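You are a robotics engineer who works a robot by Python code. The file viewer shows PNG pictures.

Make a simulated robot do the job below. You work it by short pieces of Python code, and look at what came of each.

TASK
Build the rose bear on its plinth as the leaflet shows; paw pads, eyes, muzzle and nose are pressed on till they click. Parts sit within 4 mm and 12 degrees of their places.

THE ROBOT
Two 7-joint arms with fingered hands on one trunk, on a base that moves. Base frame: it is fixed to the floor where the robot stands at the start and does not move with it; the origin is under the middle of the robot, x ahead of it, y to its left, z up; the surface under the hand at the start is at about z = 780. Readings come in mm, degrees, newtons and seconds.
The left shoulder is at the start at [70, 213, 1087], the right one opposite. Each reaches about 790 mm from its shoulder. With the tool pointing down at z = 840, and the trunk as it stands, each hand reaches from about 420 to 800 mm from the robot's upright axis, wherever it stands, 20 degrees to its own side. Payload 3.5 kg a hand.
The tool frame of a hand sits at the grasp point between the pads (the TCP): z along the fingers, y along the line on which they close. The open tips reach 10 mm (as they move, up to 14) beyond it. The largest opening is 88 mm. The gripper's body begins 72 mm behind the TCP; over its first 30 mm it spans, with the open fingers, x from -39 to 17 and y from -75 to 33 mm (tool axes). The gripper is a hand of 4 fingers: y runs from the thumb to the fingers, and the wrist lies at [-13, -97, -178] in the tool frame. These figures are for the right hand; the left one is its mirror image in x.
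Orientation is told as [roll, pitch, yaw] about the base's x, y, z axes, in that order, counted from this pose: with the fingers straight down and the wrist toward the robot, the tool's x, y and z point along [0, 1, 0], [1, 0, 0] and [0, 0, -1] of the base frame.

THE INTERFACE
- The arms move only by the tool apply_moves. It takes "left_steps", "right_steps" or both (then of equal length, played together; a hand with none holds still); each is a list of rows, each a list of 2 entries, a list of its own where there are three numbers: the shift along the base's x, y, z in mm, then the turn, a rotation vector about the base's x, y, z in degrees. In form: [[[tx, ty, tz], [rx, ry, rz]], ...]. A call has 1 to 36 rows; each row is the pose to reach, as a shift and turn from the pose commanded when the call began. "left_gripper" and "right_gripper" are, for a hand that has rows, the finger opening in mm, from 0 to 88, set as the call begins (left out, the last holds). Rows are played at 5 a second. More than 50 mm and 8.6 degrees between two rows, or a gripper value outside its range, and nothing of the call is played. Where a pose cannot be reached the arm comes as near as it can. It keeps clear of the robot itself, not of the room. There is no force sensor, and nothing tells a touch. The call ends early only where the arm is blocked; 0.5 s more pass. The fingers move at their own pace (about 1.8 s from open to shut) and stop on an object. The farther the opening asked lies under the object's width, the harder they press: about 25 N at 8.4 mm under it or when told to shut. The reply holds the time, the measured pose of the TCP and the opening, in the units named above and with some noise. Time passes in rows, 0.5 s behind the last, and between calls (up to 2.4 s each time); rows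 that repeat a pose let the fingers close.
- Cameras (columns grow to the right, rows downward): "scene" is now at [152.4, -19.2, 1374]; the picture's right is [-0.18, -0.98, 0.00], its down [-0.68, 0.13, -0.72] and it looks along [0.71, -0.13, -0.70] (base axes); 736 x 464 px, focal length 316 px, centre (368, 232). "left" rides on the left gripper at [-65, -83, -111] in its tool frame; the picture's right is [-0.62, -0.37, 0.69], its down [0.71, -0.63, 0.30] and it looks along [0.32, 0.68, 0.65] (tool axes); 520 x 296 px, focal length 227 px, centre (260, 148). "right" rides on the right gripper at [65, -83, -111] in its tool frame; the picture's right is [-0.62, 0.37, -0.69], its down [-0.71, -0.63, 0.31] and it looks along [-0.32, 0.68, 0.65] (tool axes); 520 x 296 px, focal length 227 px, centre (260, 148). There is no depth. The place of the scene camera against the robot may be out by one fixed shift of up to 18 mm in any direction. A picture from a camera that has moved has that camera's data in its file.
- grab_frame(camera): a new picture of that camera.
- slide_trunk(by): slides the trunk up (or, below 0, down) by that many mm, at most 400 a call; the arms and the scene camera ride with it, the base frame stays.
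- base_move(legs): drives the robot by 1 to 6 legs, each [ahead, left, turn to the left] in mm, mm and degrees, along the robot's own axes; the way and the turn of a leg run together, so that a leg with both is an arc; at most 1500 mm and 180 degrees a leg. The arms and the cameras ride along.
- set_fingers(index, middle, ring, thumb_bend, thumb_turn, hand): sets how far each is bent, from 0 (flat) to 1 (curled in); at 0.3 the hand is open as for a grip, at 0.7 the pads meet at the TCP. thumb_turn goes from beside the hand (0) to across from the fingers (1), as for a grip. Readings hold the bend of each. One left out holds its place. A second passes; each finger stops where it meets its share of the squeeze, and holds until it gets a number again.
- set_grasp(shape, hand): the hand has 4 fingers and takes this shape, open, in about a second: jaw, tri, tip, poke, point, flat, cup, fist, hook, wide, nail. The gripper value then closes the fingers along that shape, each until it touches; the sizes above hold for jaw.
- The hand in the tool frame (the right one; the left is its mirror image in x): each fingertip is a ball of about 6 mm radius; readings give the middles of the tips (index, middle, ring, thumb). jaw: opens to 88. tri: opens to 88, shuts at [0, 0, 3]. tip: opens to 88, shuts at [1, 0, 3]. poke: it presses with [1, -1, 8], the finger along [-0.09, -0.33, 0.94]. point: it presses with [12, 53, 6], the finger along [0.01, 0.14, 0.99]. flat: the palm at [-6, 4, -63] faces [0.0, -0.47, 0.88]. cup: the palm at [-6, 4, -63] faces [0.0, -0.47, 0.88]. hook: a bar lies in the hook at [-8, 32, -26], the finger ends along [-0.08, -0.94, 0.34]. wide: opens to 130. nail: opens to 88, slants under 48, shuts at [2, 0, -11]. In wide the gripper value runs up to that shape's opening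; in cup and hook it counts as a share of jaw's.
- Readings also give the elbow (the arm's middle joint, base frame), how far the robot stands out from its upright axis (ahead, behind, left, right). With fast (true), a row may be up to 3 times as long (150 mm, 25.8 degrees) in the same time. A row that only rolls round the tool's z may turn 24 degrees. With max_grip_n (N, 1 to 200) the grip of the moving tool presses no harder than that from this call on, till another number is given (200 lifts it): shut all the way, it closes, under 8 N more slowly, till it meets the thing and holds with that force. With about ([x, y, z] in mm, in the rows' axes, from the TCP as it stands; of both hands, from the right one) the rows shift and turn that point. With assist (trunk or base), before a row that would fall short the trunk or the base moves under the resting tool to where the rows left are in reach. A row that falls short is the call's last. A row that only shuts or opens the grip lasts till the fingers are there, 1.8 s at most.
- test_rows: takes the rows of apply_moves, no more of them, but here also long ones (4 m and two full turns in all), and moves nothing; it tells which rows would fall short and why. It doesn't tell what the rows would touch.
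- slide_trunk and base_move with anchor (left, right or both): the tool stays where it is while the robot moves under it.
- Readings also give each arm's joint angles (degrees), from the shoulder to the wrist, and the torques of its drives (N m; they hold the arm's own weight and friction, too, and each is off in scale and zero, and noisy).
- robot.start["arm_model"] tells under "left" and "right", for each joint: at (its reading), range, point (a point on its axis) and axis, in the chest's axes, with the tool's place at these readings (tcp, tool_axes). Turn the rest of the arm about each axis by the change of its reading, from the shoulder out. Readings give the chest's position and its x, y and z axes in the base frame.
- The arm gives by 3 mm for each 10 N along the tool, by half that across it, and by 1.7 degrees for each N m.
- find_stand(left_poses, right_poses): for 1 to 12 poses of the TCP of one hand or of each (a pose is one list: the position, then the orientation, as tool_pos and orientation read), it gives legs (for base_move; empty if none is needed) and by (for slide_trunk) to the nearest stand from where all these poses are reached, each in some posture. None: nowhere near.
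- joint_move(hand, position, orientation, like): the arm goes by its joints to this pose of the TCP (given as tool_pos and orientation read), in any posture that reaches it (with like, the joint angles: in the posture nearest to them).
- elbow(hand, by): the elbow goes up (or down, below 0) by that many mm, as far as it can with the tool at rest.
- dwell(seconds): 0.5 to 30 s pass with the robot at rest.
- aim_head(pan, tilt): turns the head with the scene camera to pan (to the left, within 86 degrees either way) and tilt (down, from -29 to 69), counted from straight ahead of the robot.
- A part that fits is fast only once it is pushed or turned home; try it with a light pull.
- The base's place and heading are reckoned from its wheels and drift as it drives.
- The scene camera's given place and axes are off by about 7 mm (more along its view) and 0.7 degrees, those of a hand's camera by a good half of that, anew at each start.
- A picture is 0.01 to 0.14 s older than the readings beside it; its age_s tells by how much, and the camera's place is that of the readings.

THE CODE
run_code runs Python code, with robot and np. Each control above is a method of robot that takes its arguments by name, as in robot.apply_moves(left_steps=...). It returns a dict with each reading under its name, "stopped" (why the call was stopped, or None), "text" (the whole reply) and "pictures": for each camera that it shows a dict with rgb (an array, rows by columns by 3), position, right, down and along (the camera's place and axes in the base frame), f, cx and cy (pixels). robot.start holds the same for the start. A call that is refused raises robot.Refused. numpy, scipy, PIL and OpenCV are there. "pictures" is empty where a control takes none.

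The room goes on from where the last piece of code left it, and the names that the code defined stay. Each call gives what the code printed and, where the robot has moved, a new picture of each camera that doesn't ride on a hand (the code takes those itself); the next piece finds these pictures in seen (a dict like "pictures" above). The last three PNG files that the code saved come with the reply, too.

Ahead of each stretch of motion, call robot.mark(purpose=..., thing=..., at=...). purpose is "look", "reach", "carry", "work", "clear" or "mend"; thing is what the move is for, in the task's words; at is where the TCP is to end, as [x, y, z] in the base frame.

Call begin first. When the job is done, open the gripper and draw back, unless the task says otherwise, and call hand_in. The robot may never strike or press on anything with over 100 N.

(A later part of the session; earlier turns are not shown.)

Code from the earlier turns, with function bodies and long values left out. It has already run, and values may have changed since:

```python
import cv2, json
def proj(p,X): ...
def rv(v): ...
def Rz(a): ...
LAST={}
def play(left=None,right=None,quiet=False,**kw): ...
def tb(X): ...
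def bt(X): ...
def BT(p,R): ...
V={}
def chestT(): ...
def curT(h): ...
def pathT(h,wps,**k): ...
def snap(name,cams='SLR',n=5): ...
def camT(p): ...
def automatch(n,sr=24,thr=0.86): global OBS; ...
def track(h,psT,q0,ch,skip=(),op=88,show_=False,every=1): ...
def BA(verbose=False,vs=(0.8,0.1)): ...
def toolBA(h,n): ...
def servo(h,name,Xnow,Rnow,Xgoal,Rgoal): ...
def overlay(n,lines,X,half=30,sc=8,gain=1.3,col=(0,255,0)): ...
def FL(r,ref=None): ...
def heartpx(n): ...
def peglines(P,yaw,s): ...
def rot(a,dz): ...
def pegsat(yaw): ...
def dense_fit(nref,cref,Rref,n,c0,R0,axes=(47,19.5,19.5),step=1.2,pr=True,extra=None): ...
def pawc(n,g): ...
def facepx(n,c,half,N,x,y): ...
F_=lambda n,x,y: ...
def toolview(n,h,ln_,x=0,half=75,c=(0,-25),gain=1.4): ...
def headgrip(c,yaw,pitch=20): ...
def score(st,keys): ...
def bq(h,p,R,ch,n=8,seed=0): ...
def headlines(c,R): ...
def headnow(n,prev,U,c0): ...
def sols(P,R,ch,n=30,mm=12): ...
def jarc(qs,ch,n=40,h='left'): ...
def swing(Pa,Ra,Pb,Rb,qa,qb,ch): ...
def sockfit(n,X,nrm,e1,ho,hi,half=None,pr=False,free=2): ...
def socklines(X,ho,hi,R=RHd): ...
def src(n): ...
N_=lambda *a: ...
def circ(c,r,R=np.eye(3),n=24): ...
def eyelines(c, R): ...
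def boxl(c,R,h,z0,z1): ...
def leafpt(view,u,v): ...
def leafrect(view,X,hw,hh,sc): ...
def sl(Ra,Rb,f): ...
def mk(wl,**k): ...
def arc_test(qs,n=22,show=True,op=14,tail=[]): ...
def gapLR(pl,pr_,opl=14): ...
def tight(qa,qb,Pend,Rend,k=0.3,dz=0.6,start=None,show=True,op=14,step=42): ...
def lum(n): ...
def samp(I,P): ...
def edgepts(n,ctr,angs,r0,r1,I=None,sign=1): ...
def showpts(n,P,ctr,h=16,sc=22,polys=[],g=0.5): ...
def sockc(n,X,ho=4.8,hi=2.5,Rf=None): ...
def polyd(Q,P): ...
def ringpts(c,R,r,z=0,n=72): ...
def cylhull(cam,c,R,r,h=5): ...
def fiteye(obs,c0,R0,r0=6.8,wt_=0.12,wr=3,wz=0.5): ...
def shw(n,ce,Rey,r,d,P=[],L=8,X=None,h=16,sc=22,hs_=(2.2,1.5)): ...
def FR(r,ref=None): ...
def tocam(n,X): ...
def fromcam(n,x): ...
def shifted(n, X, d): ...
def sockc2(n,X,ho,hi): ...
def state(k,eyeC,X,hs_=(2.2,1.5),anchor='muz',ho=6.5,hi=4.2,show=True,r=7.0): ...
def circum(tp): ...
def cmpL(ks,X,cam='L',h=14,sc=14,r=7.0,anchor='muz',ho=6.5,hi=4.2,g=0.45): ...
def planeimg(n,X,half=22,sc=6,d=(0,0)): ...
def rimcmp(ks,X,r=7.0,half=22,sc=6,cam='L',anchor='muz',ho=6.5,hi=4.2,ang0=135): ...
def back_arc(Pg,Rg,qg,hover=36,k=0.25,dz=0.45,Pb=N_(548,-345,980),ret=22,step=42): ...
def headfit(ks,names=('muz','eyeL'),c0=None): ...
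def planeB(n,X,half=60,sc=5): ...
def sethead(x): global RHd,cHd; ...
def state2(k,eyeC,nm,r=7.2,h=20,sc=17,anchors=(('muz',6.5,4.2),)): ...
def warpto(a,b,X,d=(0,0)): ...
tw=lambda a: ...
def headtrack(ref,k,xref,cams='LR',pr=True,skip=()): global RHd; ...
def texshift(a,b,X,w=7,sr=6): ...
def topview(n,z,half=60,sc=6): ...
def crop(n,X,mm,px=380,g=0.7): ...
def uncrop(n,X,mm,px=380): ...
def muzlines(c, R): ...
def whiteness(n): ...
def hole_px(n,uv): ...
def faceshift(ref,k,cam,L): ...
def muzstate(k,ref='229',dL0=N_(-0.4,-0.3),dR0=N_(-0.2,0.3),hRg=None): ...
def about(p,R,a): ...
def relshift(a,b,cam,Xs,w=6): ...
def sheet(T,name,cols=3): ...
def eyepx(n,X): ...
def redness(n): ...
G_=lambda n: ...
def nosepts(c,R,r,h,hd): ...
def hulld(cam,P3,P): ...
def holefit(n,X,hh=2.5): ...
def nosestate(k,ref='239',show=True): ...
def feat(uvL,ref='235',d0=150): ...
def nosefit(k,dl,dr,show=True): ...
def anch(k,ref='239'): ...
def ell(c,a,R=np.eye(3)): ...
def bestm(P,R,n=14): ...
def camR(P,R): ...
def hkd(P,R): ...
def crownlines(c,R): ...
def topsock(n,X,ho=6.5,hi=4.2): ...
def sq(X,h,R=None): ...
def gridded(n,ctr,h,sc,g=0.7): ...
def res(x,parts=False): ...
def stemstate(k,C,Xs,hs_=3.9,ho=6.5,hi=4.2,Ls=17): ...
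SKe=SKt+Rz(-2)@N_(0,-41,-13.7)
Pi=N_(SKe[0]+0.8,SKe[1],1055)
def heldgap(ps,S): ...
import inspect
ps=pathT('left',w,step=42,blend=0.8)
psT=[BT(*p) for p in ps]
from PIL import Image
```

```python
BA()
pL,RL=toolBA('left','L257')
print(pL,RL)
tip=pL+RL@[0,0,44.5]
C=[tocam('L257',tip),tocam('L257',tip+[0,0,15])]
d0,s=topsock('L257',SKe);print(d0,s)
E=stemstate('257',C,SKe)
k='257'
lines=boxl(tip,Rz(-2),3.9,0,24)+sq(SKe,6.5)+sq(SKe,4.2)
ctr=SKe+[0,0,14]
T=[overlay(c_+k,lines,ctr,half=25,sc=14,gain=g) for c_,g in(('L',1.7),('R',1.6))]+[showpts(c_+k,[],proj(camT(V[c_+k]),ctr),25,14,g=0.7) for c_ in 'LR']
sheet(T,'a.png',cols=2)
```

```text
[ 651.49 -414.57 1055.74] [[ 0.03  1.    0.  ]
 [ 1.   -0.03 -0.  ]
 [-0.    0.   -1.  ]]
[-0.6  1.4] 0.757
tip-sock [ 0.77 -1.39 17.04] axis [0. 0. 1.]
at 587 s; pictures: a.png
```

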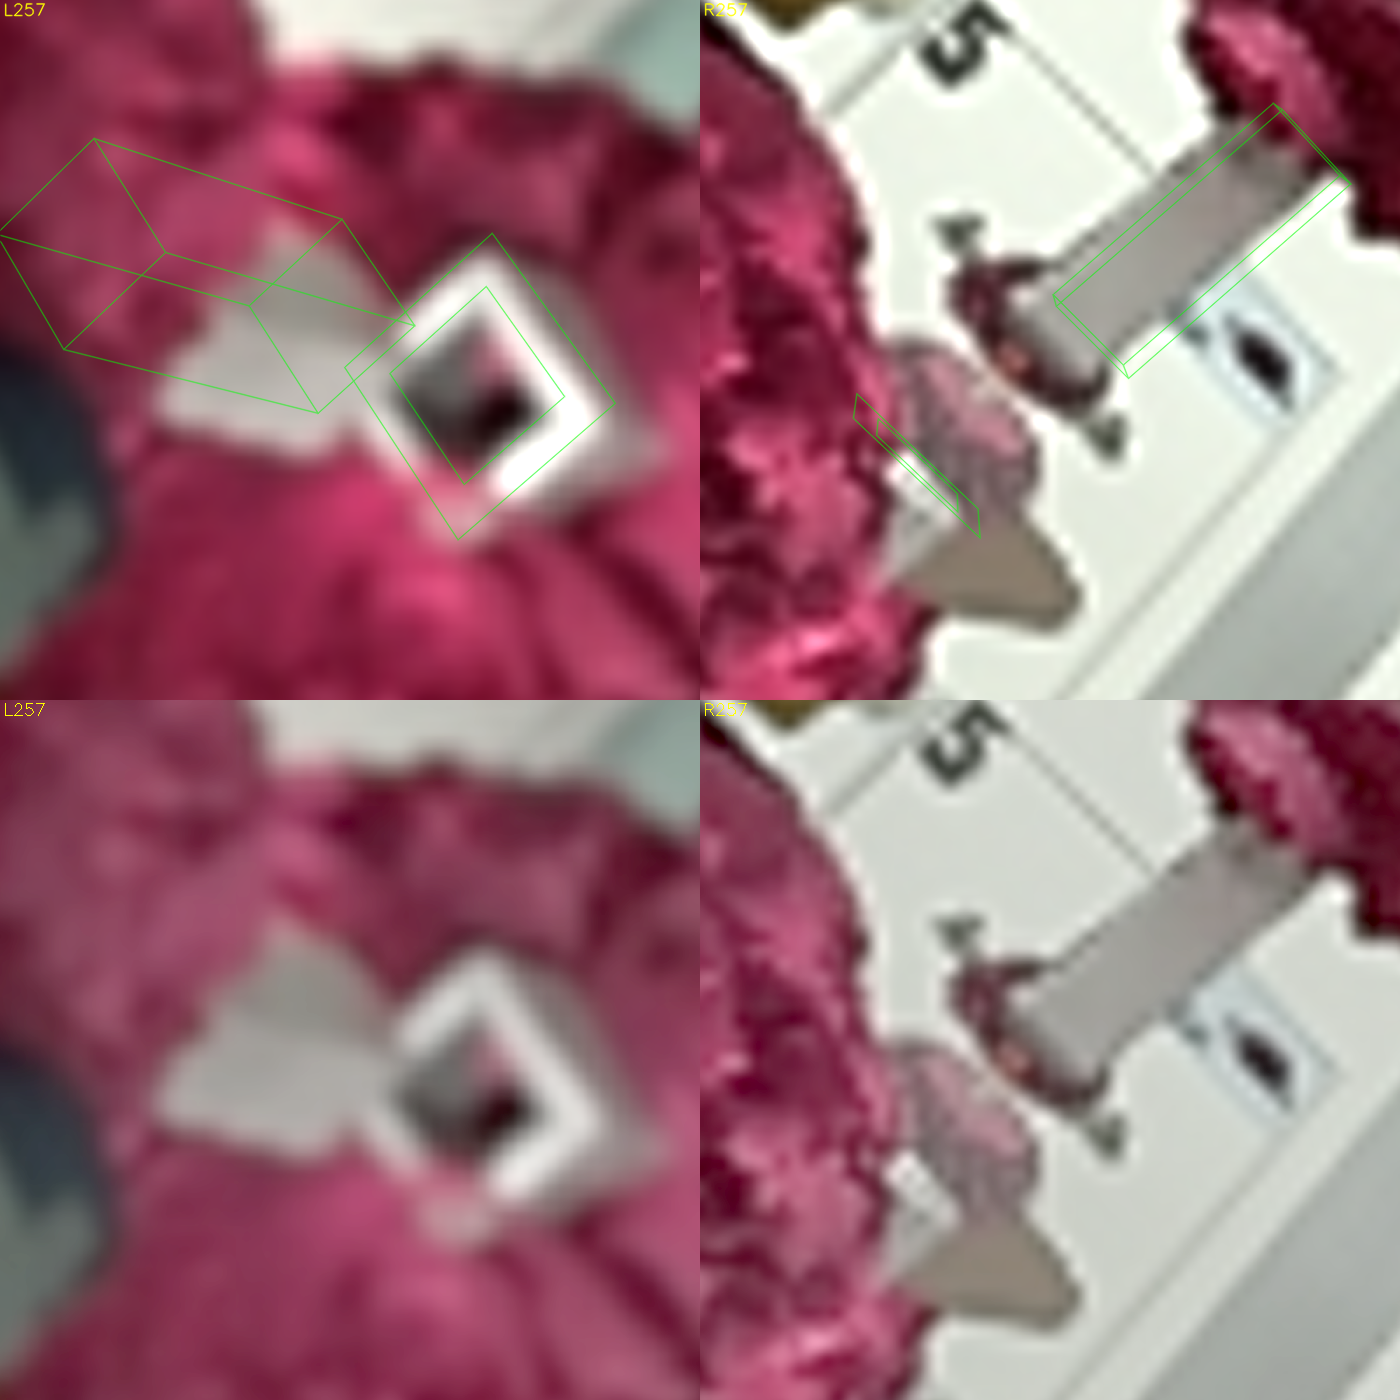

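```python
c=proj(camT(V['L257']),tip);print(c, proj(camT(V['R257']),tip))
T=[showpts(k,[],np.round(c),16,22,g=0.6) for k in('L256','L257')]
cr=np.round(proj(camT(V['R257']),tip+[0,0,6]))
T+=[showpts('R257',[],cr,16,22,g=0.6)]
print(np.round(c),cr)
sheet(T,'a.png',cols=2)
```

```text
[312.23 197.45] [173.54 113.58]
[312. 197.] [178. 110.]
at 587 s; pictures: a.png
```

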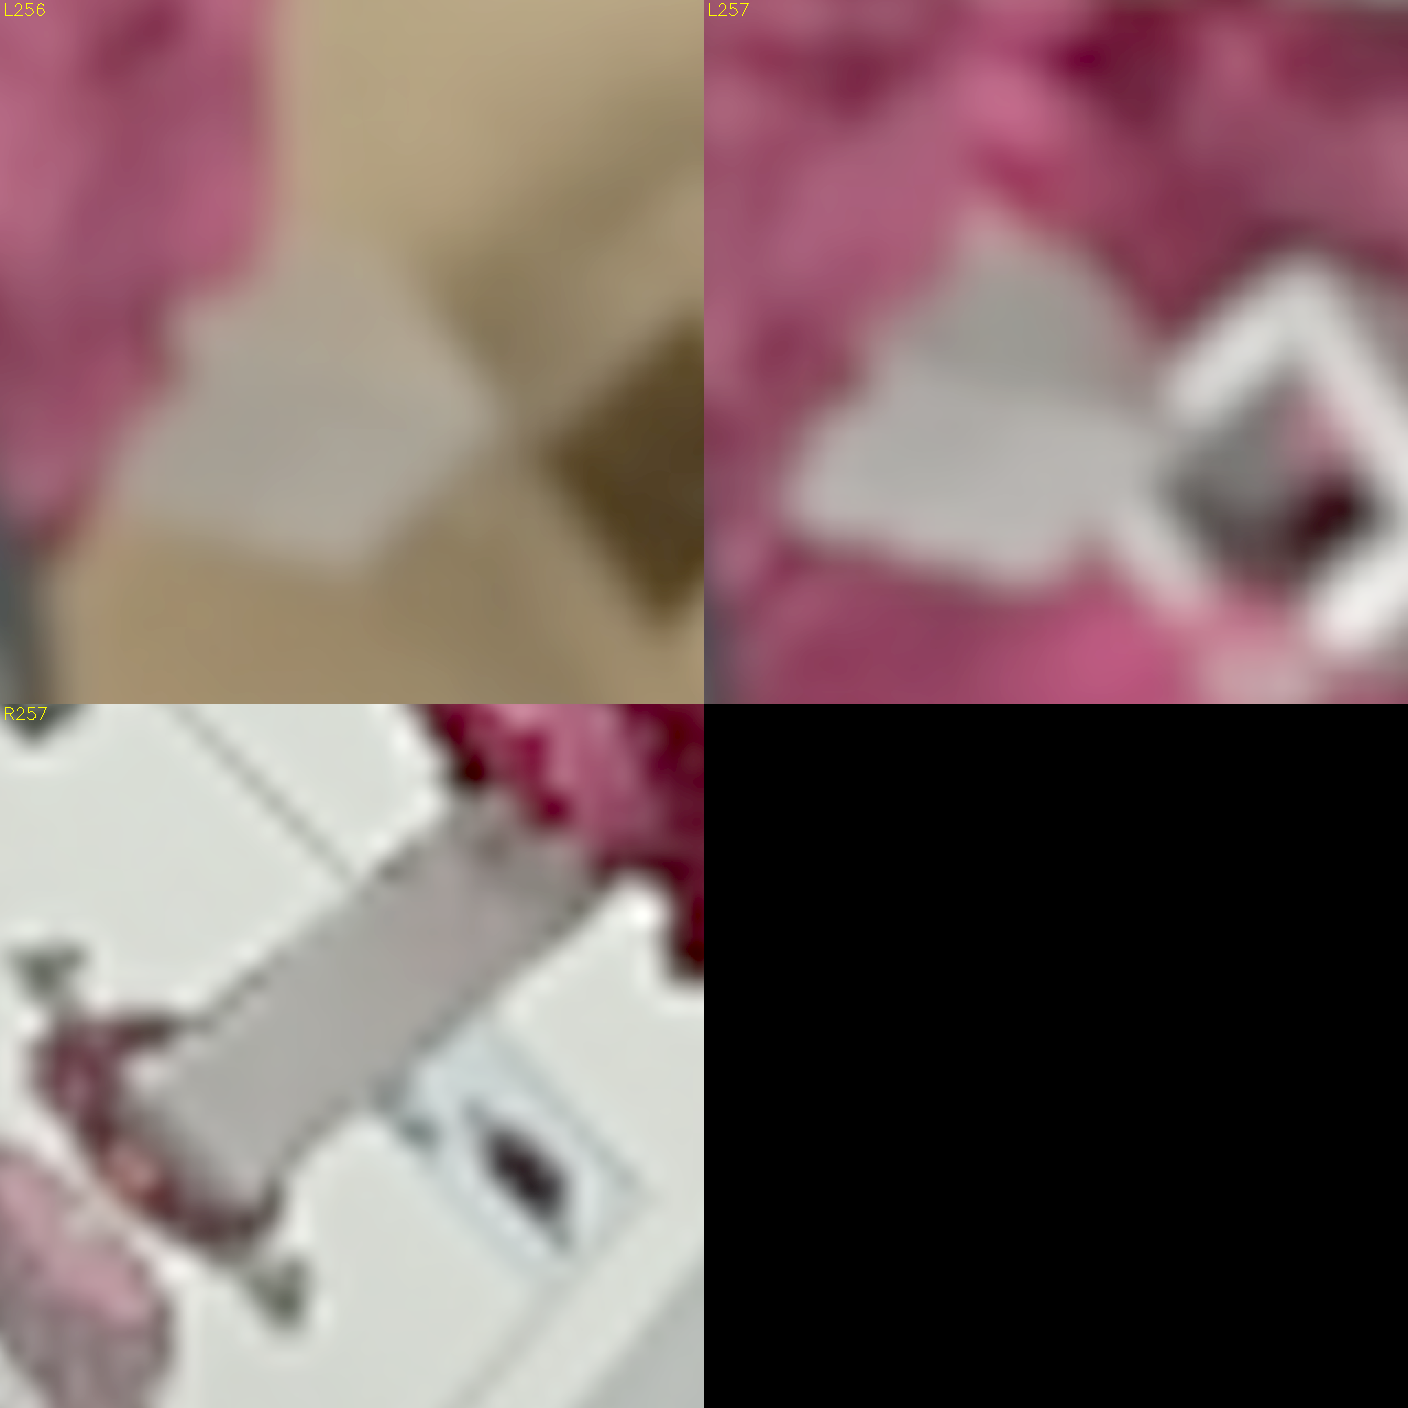

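```python
from scipy.optimize import least_squares
def hulld(Q,p):
    Hh=cv2.convexHull(Q.astype(np.float32)*100);return cv2.pointPolygonTest(Hh,(float(p[0]*100),float(p[1]*100)),True)/100
def stemfit(obs,X0,yaw0=-2,hs_=3.9,wy=0.15):
    def model(x):
        R=rv(np.array([x[3],x[4],0]))@Rz(x[5]);return x[:3],R
    def res(x):
        c,R=model(x);P=np.array([c+R@N_(a*hs_,b*hs_,z) for z in(0,34) for a,b in((1,1),(-1,1),(-1,-1),(1,-1))]);o=[]
        for n,pp in obs.items():
            Q=proj(camT(V[n]),P);o+=[hulld(Q,p) for p in pp]
        return np.r_[o,0.05*x[3],0.05*x[4],wy*(x[5]-yaw0)]
    s=least_squares(res,np.r_[X0,0,0,yaw0],diff_step=None,x_scale=1,jac=lambda x:np.array([(res(x+0.05*e)-res(x-0.05*e))/0.1 for e in np.eye(6)]).T)
    print('fit',s.x.round(2),'res',s.fun.round(2));return model(s.x)
oL=np.array([296,181]);oR=np.array([162,94])
obs={'L257':[oL+np.array(p)/22 for p in[(110,527),(200,555),(310,592),(300,222),(360,245),(400,275),(440,350),(350,580),(380,540)]],
     'R257':[oR+np.array(p)/22 for p in[(215,312),(330,205),(440,112),(300,456),(500,285),(600,198),(140,420),(215,500)]]}
Xt,Rt=stemfit(obs,tip+[0,1,-3])
SKe2=shifted('L257',SKe,d0);print(SKe,SKe2)
lines=boxl(Xt,Rt,3.9,0,26)+sq(SKe2,6.5)+sq(SKe2,4.2)
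T=[overlay(c_+k,lines,ctr,half=25,sc=14,gain=g) for c_,g in(('L',1.7),('R',1.3))]
sheet(T,'a.png',cols=2)
```

```text
fit [ 651.15 -412.62 1008.06    0.59   -2.48   -4.65] res [-0.05 -0.5  -1.18 -1.04 -0.78 -0.08  0.22 -0.29  0.37  0.34 -0.03 -0.06 -0.07  0.01  0.11 -0.08 -0.19  0.03 -0.12 -0.4 ]
[ 650.87 -413.28  994.2 ] [ 650.34 -412.09  994.2 ]
at 587 s; pictures: a.png
```

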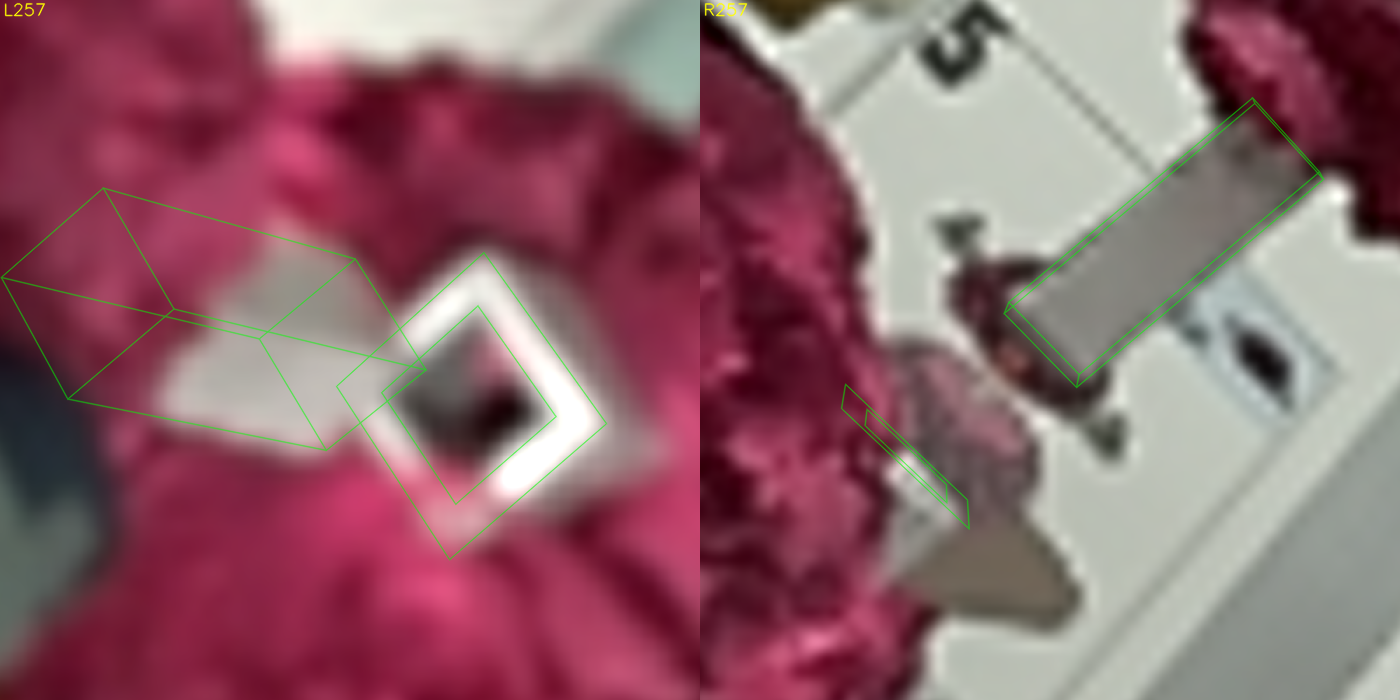

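```python
C=[tocam('L257',Xt),tocam('L257',Xt+[0,0,15])]
SKe2=np.array([650.7,-411.7,993.6])
pg,Rg=servo('left','L257',Xt,np.eye(3),SKe2+[0,0,4],np.eye(3))
print(pg,curT('left')[0])
r=play(left=pathT('left',[(pg,Rg)],n=3))
tqL0=np.array(r['left_joint torques'])
snap('258','LR');automatch('L258');automatch('R258');BA()
d0,s=topsock('L258',SKe2);print(d0,s)
E=stemstate('258',C,SKe2)
```

```text
[ 651.2  -412.32 1044.54] [ 651.65 -413.24 1055.  ]
left pos [ 595.7 -487.7 1045. ] rpy [0.0, -0.2, -8.5] err [ 0.33 -1.48  0.46] [-0.03 -0.2   0.33] open 16.6 
  q [130.3, -17.4, 17.0, 69.6, 35.9, -28.1, 27.1] elb [342.9, -251.7, 1349.0] tq [14.33, 4.72, -0.7, -4.96, 0.38, 0.46, 0.09]
  t 588.2 chest [39.6, -160.6, 1188.6] base [39.6, -160.2, -37.8]
L258 89 70 shift px [-0.47 -0.12]
R258 35 34 shift px [0.3  0.09]
[ 1.4 -0.4] 0.608
tip-sock [ 0.03 -0.61  3.91] axis [-0. -0.  1.]
at 588 s; pictures: scene, a.png
```

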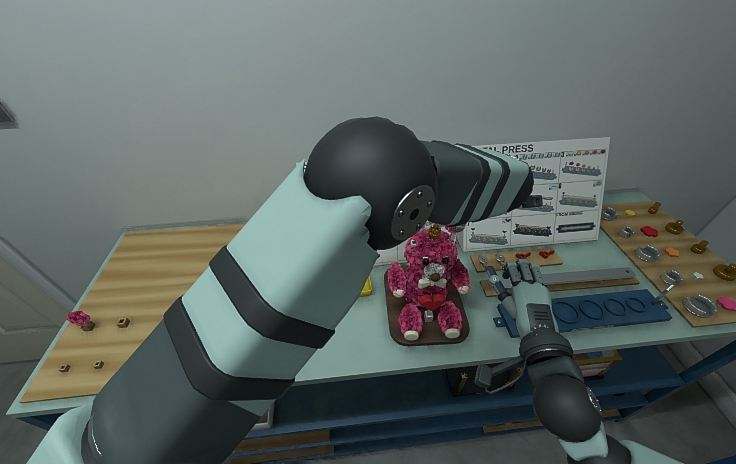

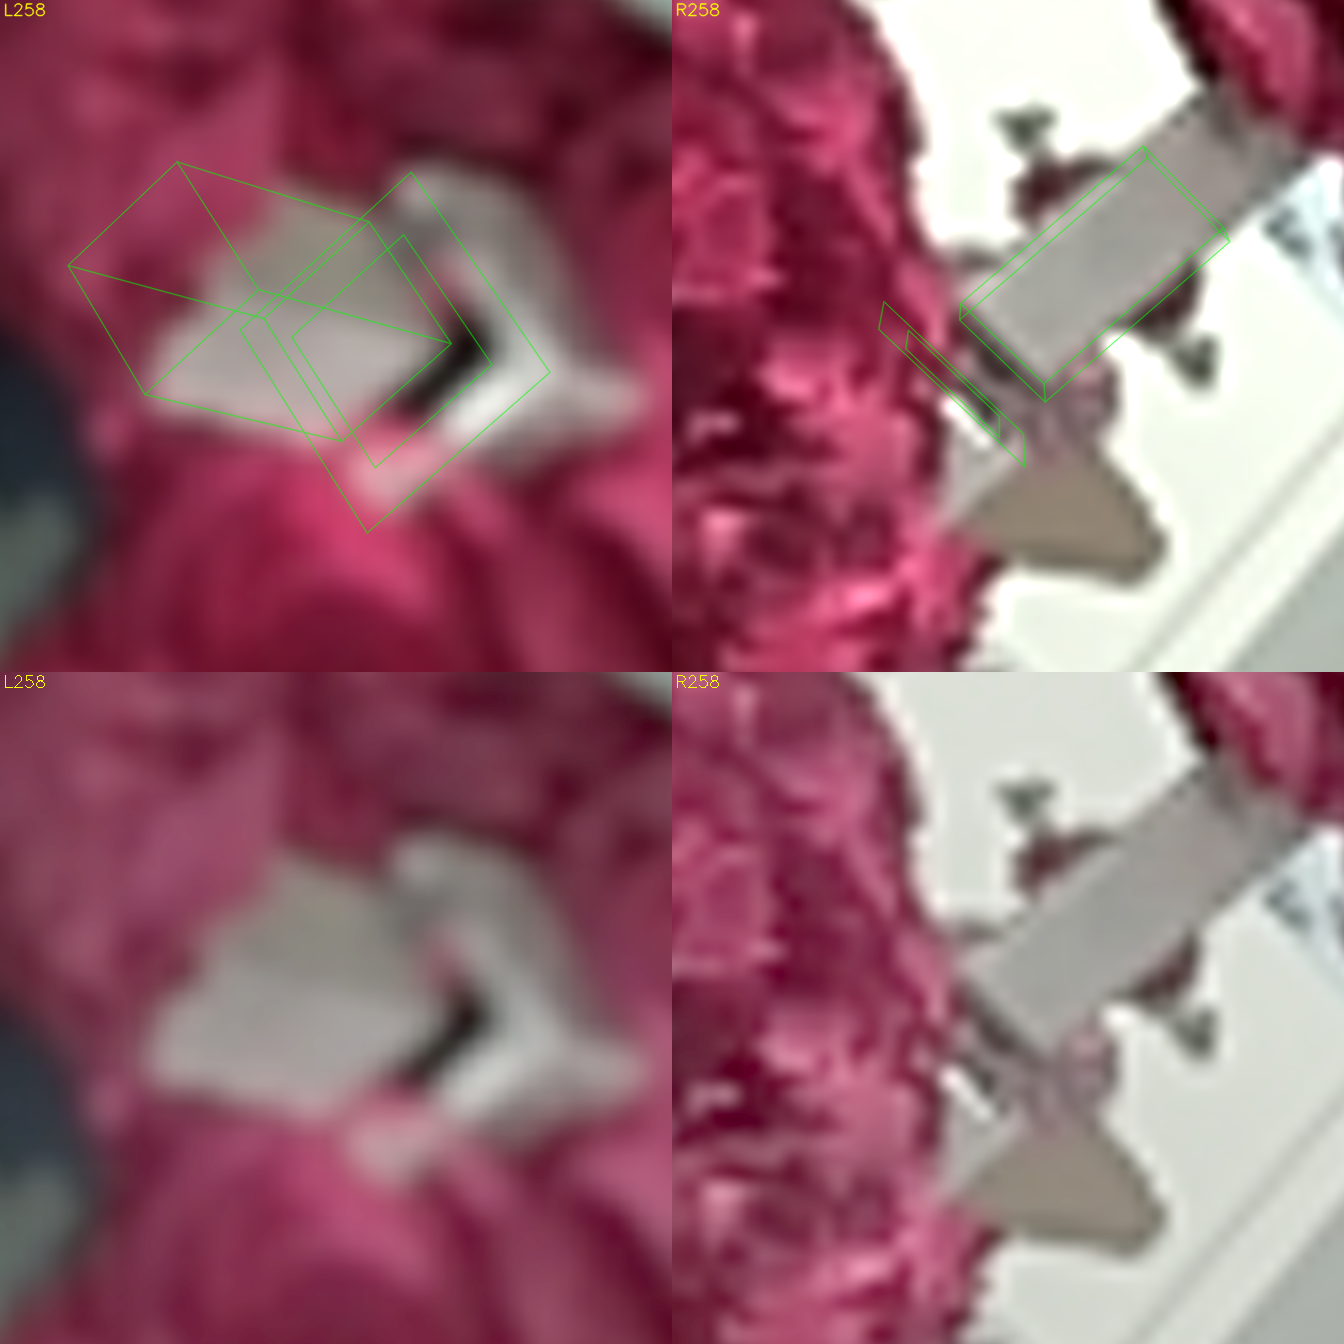

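```python
pc,Rc=curT('left')
robot.mark(purpose='carry',thing='ear',at=tb(pc+[0,0.3,-20]).round().tolist())
r=play(left=pathT('left',[(pc+[0,0.35,-8],Rc)],n=3));FL(r)
snap('259','LR');automatch('L259');automatch('R259');BA()
E=stemstate('259',C,SKe2)
```

```text
left pos [ 595.9 -486.3 1038. ] rpy [0.0, -0.1, -8.5] err [ 0.49 -0.43  1.46] [-0.02 -0.1   0.33] open 16.6 
  q [129.6, -17.4, 17.1, 70.2, 35.9, -27.0, 27.6] elb [348.1, -250.7, 1343.4] tq [14.42, 4.54, -0.69, -4.86, 0.41, 0.46, 0.11]
  t 589.0 chest [39.6, -160.6, 1188.6] base [39.6, -160.2, -37.8]
   F [-0.5  0.2  0.3]
L259 90 86 shift px [-1.12 -0.51]
R259 36 36 shift px [0.3  0.08]
tip-sock [-0.42  0.55 -3.58] axis [ 0. -0.  1.]
at 589 s; pictures: scene, a.png
```

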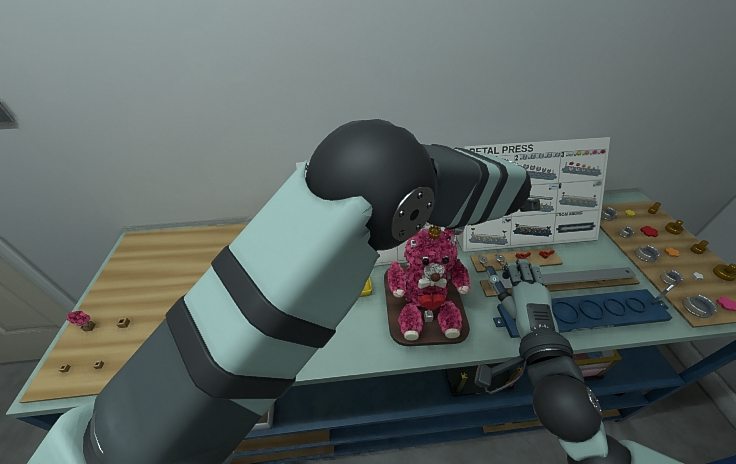

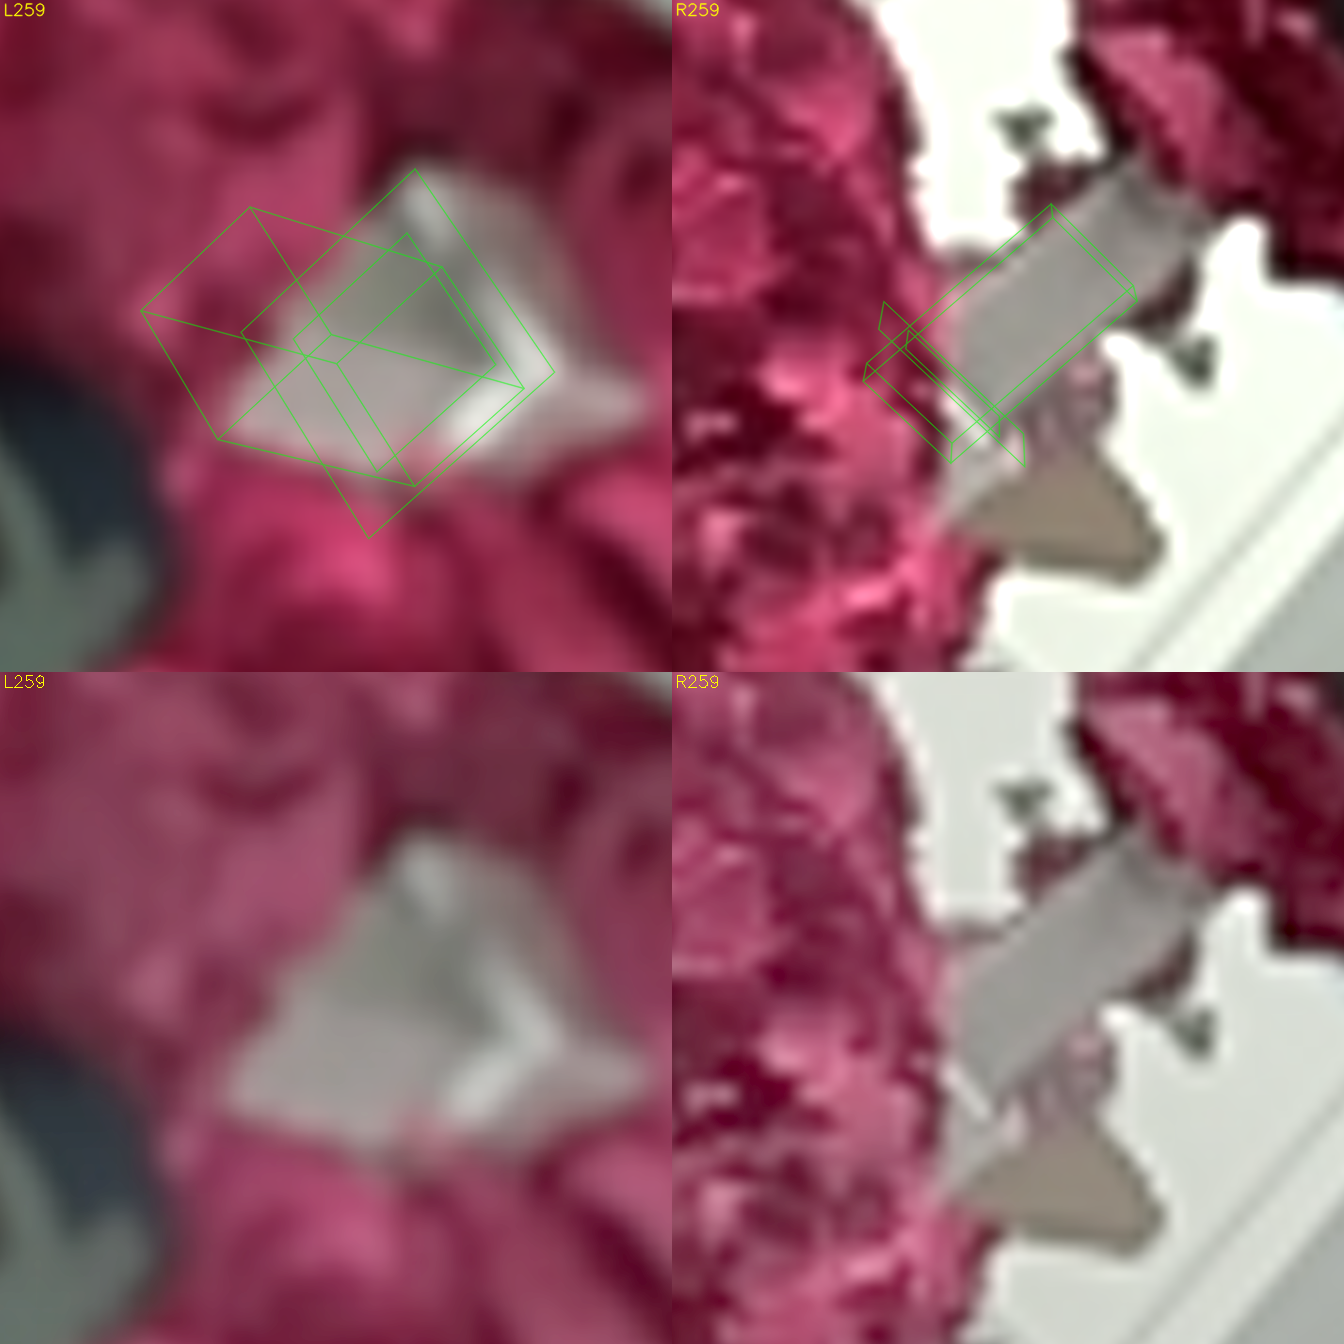

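```python
pc,Rc=curT('left')
r=play(left=pathT('left',[(pc+[0.3,-0.3,-13],Rc)],n=4));FL(r)
snap('260','LR');automatch('L260');automatch('R260');BA()
E=stemstate('260',C,SKe2)
```

```text
left pos [ 594.9 -487.6 1024.7] rpy [-0.1, -0.5, -8.6] err [-0.78 -1.39  1.16] [-0.17 -0.48  0.23] open 17.3 
  q [127.4, -15.8, 20.1, 69.2, 39.6, -24.4, 25.1] elb [356.5, -251.4, 1338.8] tq [12.94, 4.01, -0.4, -3.86, 0.34, 0.11, 0.06]
  t 590.3 chest [39.1, -160.7, 1187.5] base [39.6, -160.2, -37.8]
   F [-1.5  0.5 -2. ]
L260 90 85 shift px [ 0.59 -0.19]
R260 34 33 shift px [0.28 0.1 ]
tip-sock [  0.21   0.1  -15.59] axis [-0. -0.  1.]
at 590 s; pictures: scene, a.png
```

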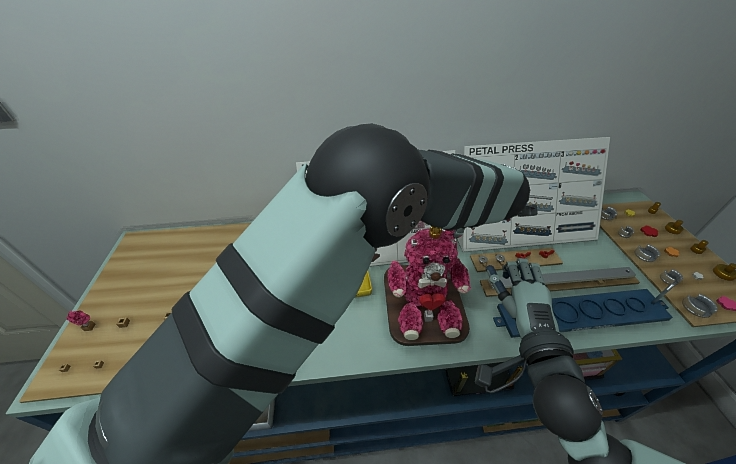

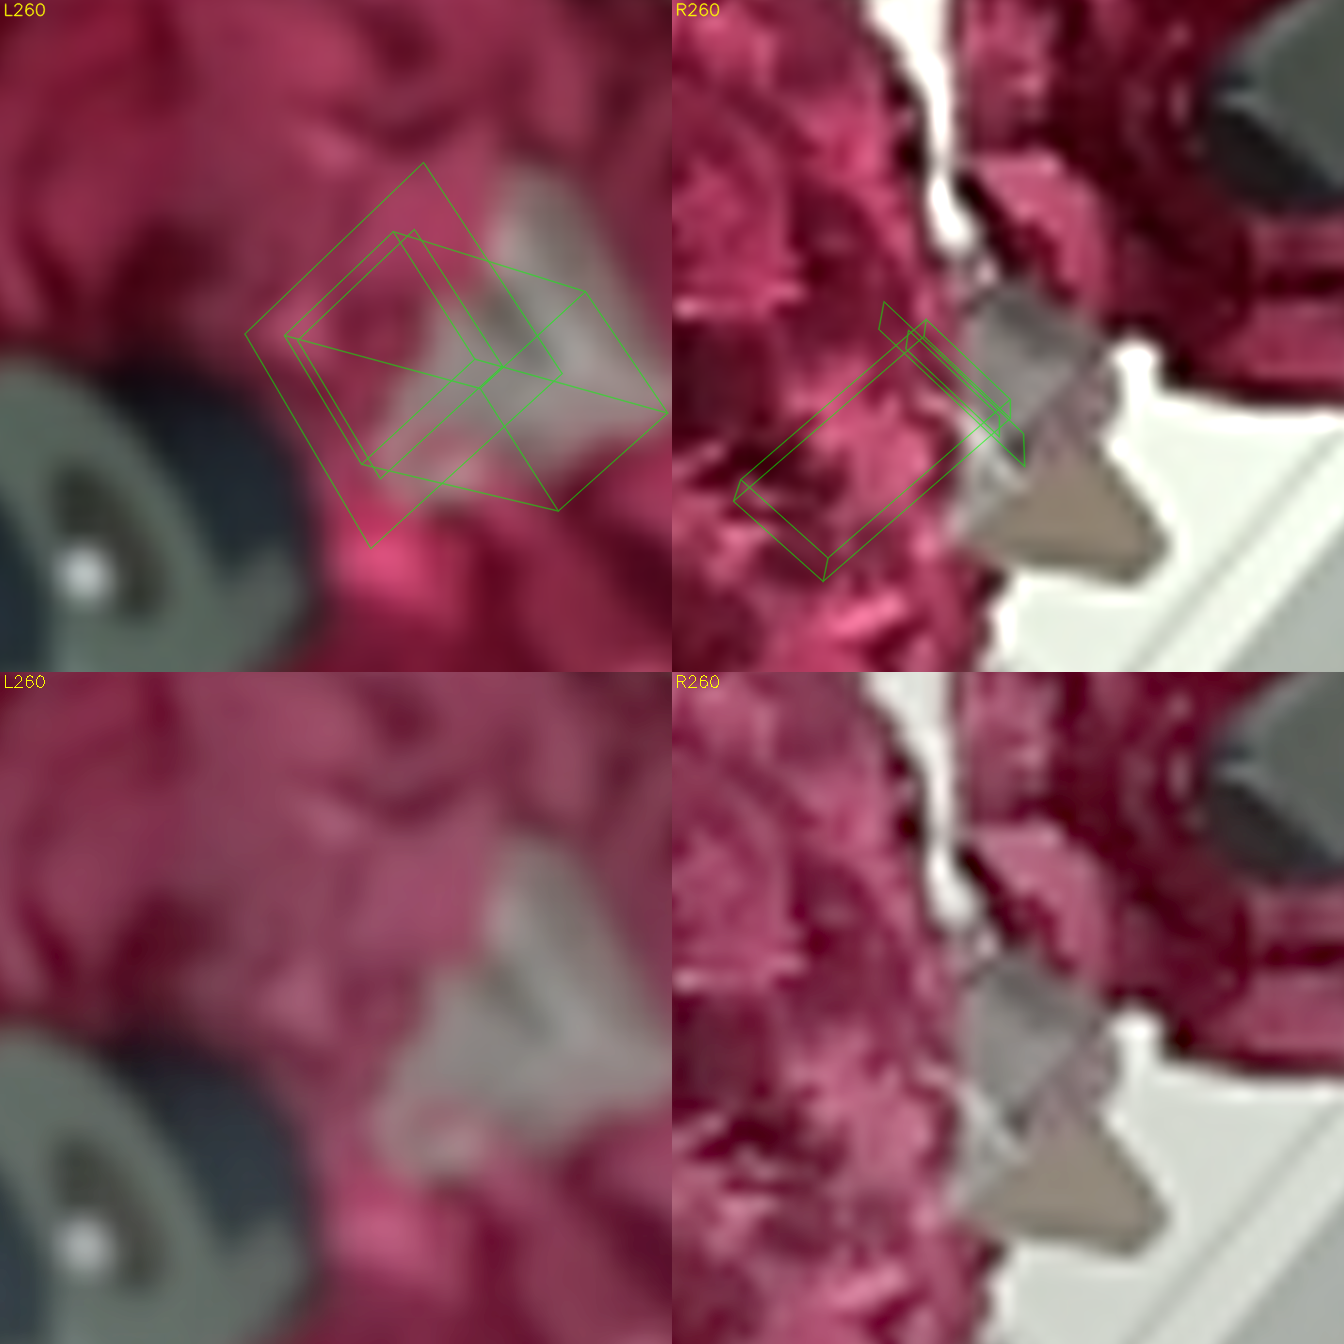

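```python
pc,Rc=curT('left')
robot.mark(purpose='work',thing='ear',at=tb(pc+[0,0,-2.5]).round().tolist())
r=play(left=pathT('left',[(pc+[0,0.4,-2.5],Rc)],n=2));FL(r)
snap('261','LR');automatch('L261');automatch('R261');BA()
E=stemstate('261',C,SKe2)
ctr=SKe2+[0,0,12]
T=[showpts('R'+k,[],np.round(proj(camT(V['R260']),ctr)),36,9,g=0.7) for k in('259','260','261')]+[showpts('L'+k,[],np.round(proj(camT(V['L260']),ctr)),36,9,g=0.7) for k in('259','260','261')]
sheet(T,'b.png',cols=3)
```

```text
left pos [ 595.  -487.8 1024.2] rpy [-0.2, -0.6, -8.6] err [-0.72 -1.99  3.16] [-0.29 -0.56  0.23] open 17.6 
  q [127.2, -15.8, 20.1, 69.2, 39.6, -24.2, 25.2] elb [360.2, -248.0, 1335.4] tq [10.98, 3.29, -0.47, -3.05, 0.31, -0.18, 0.04]
  t 591.0 chest [38.9, -160.5, 1187.5] base [39.6, -160.2, -37.8]
   F [-1.1  0.1 -5.5]
L261 90 85 shift px [0.17 0.93]
R261 34 33 shift px [-0.22  0.41]
tip-sock [  0.51  -0.25 -16.13] axis [-0.01  0.    1.  ]
at 591 s; pictures: scene, a.png, b.png
```

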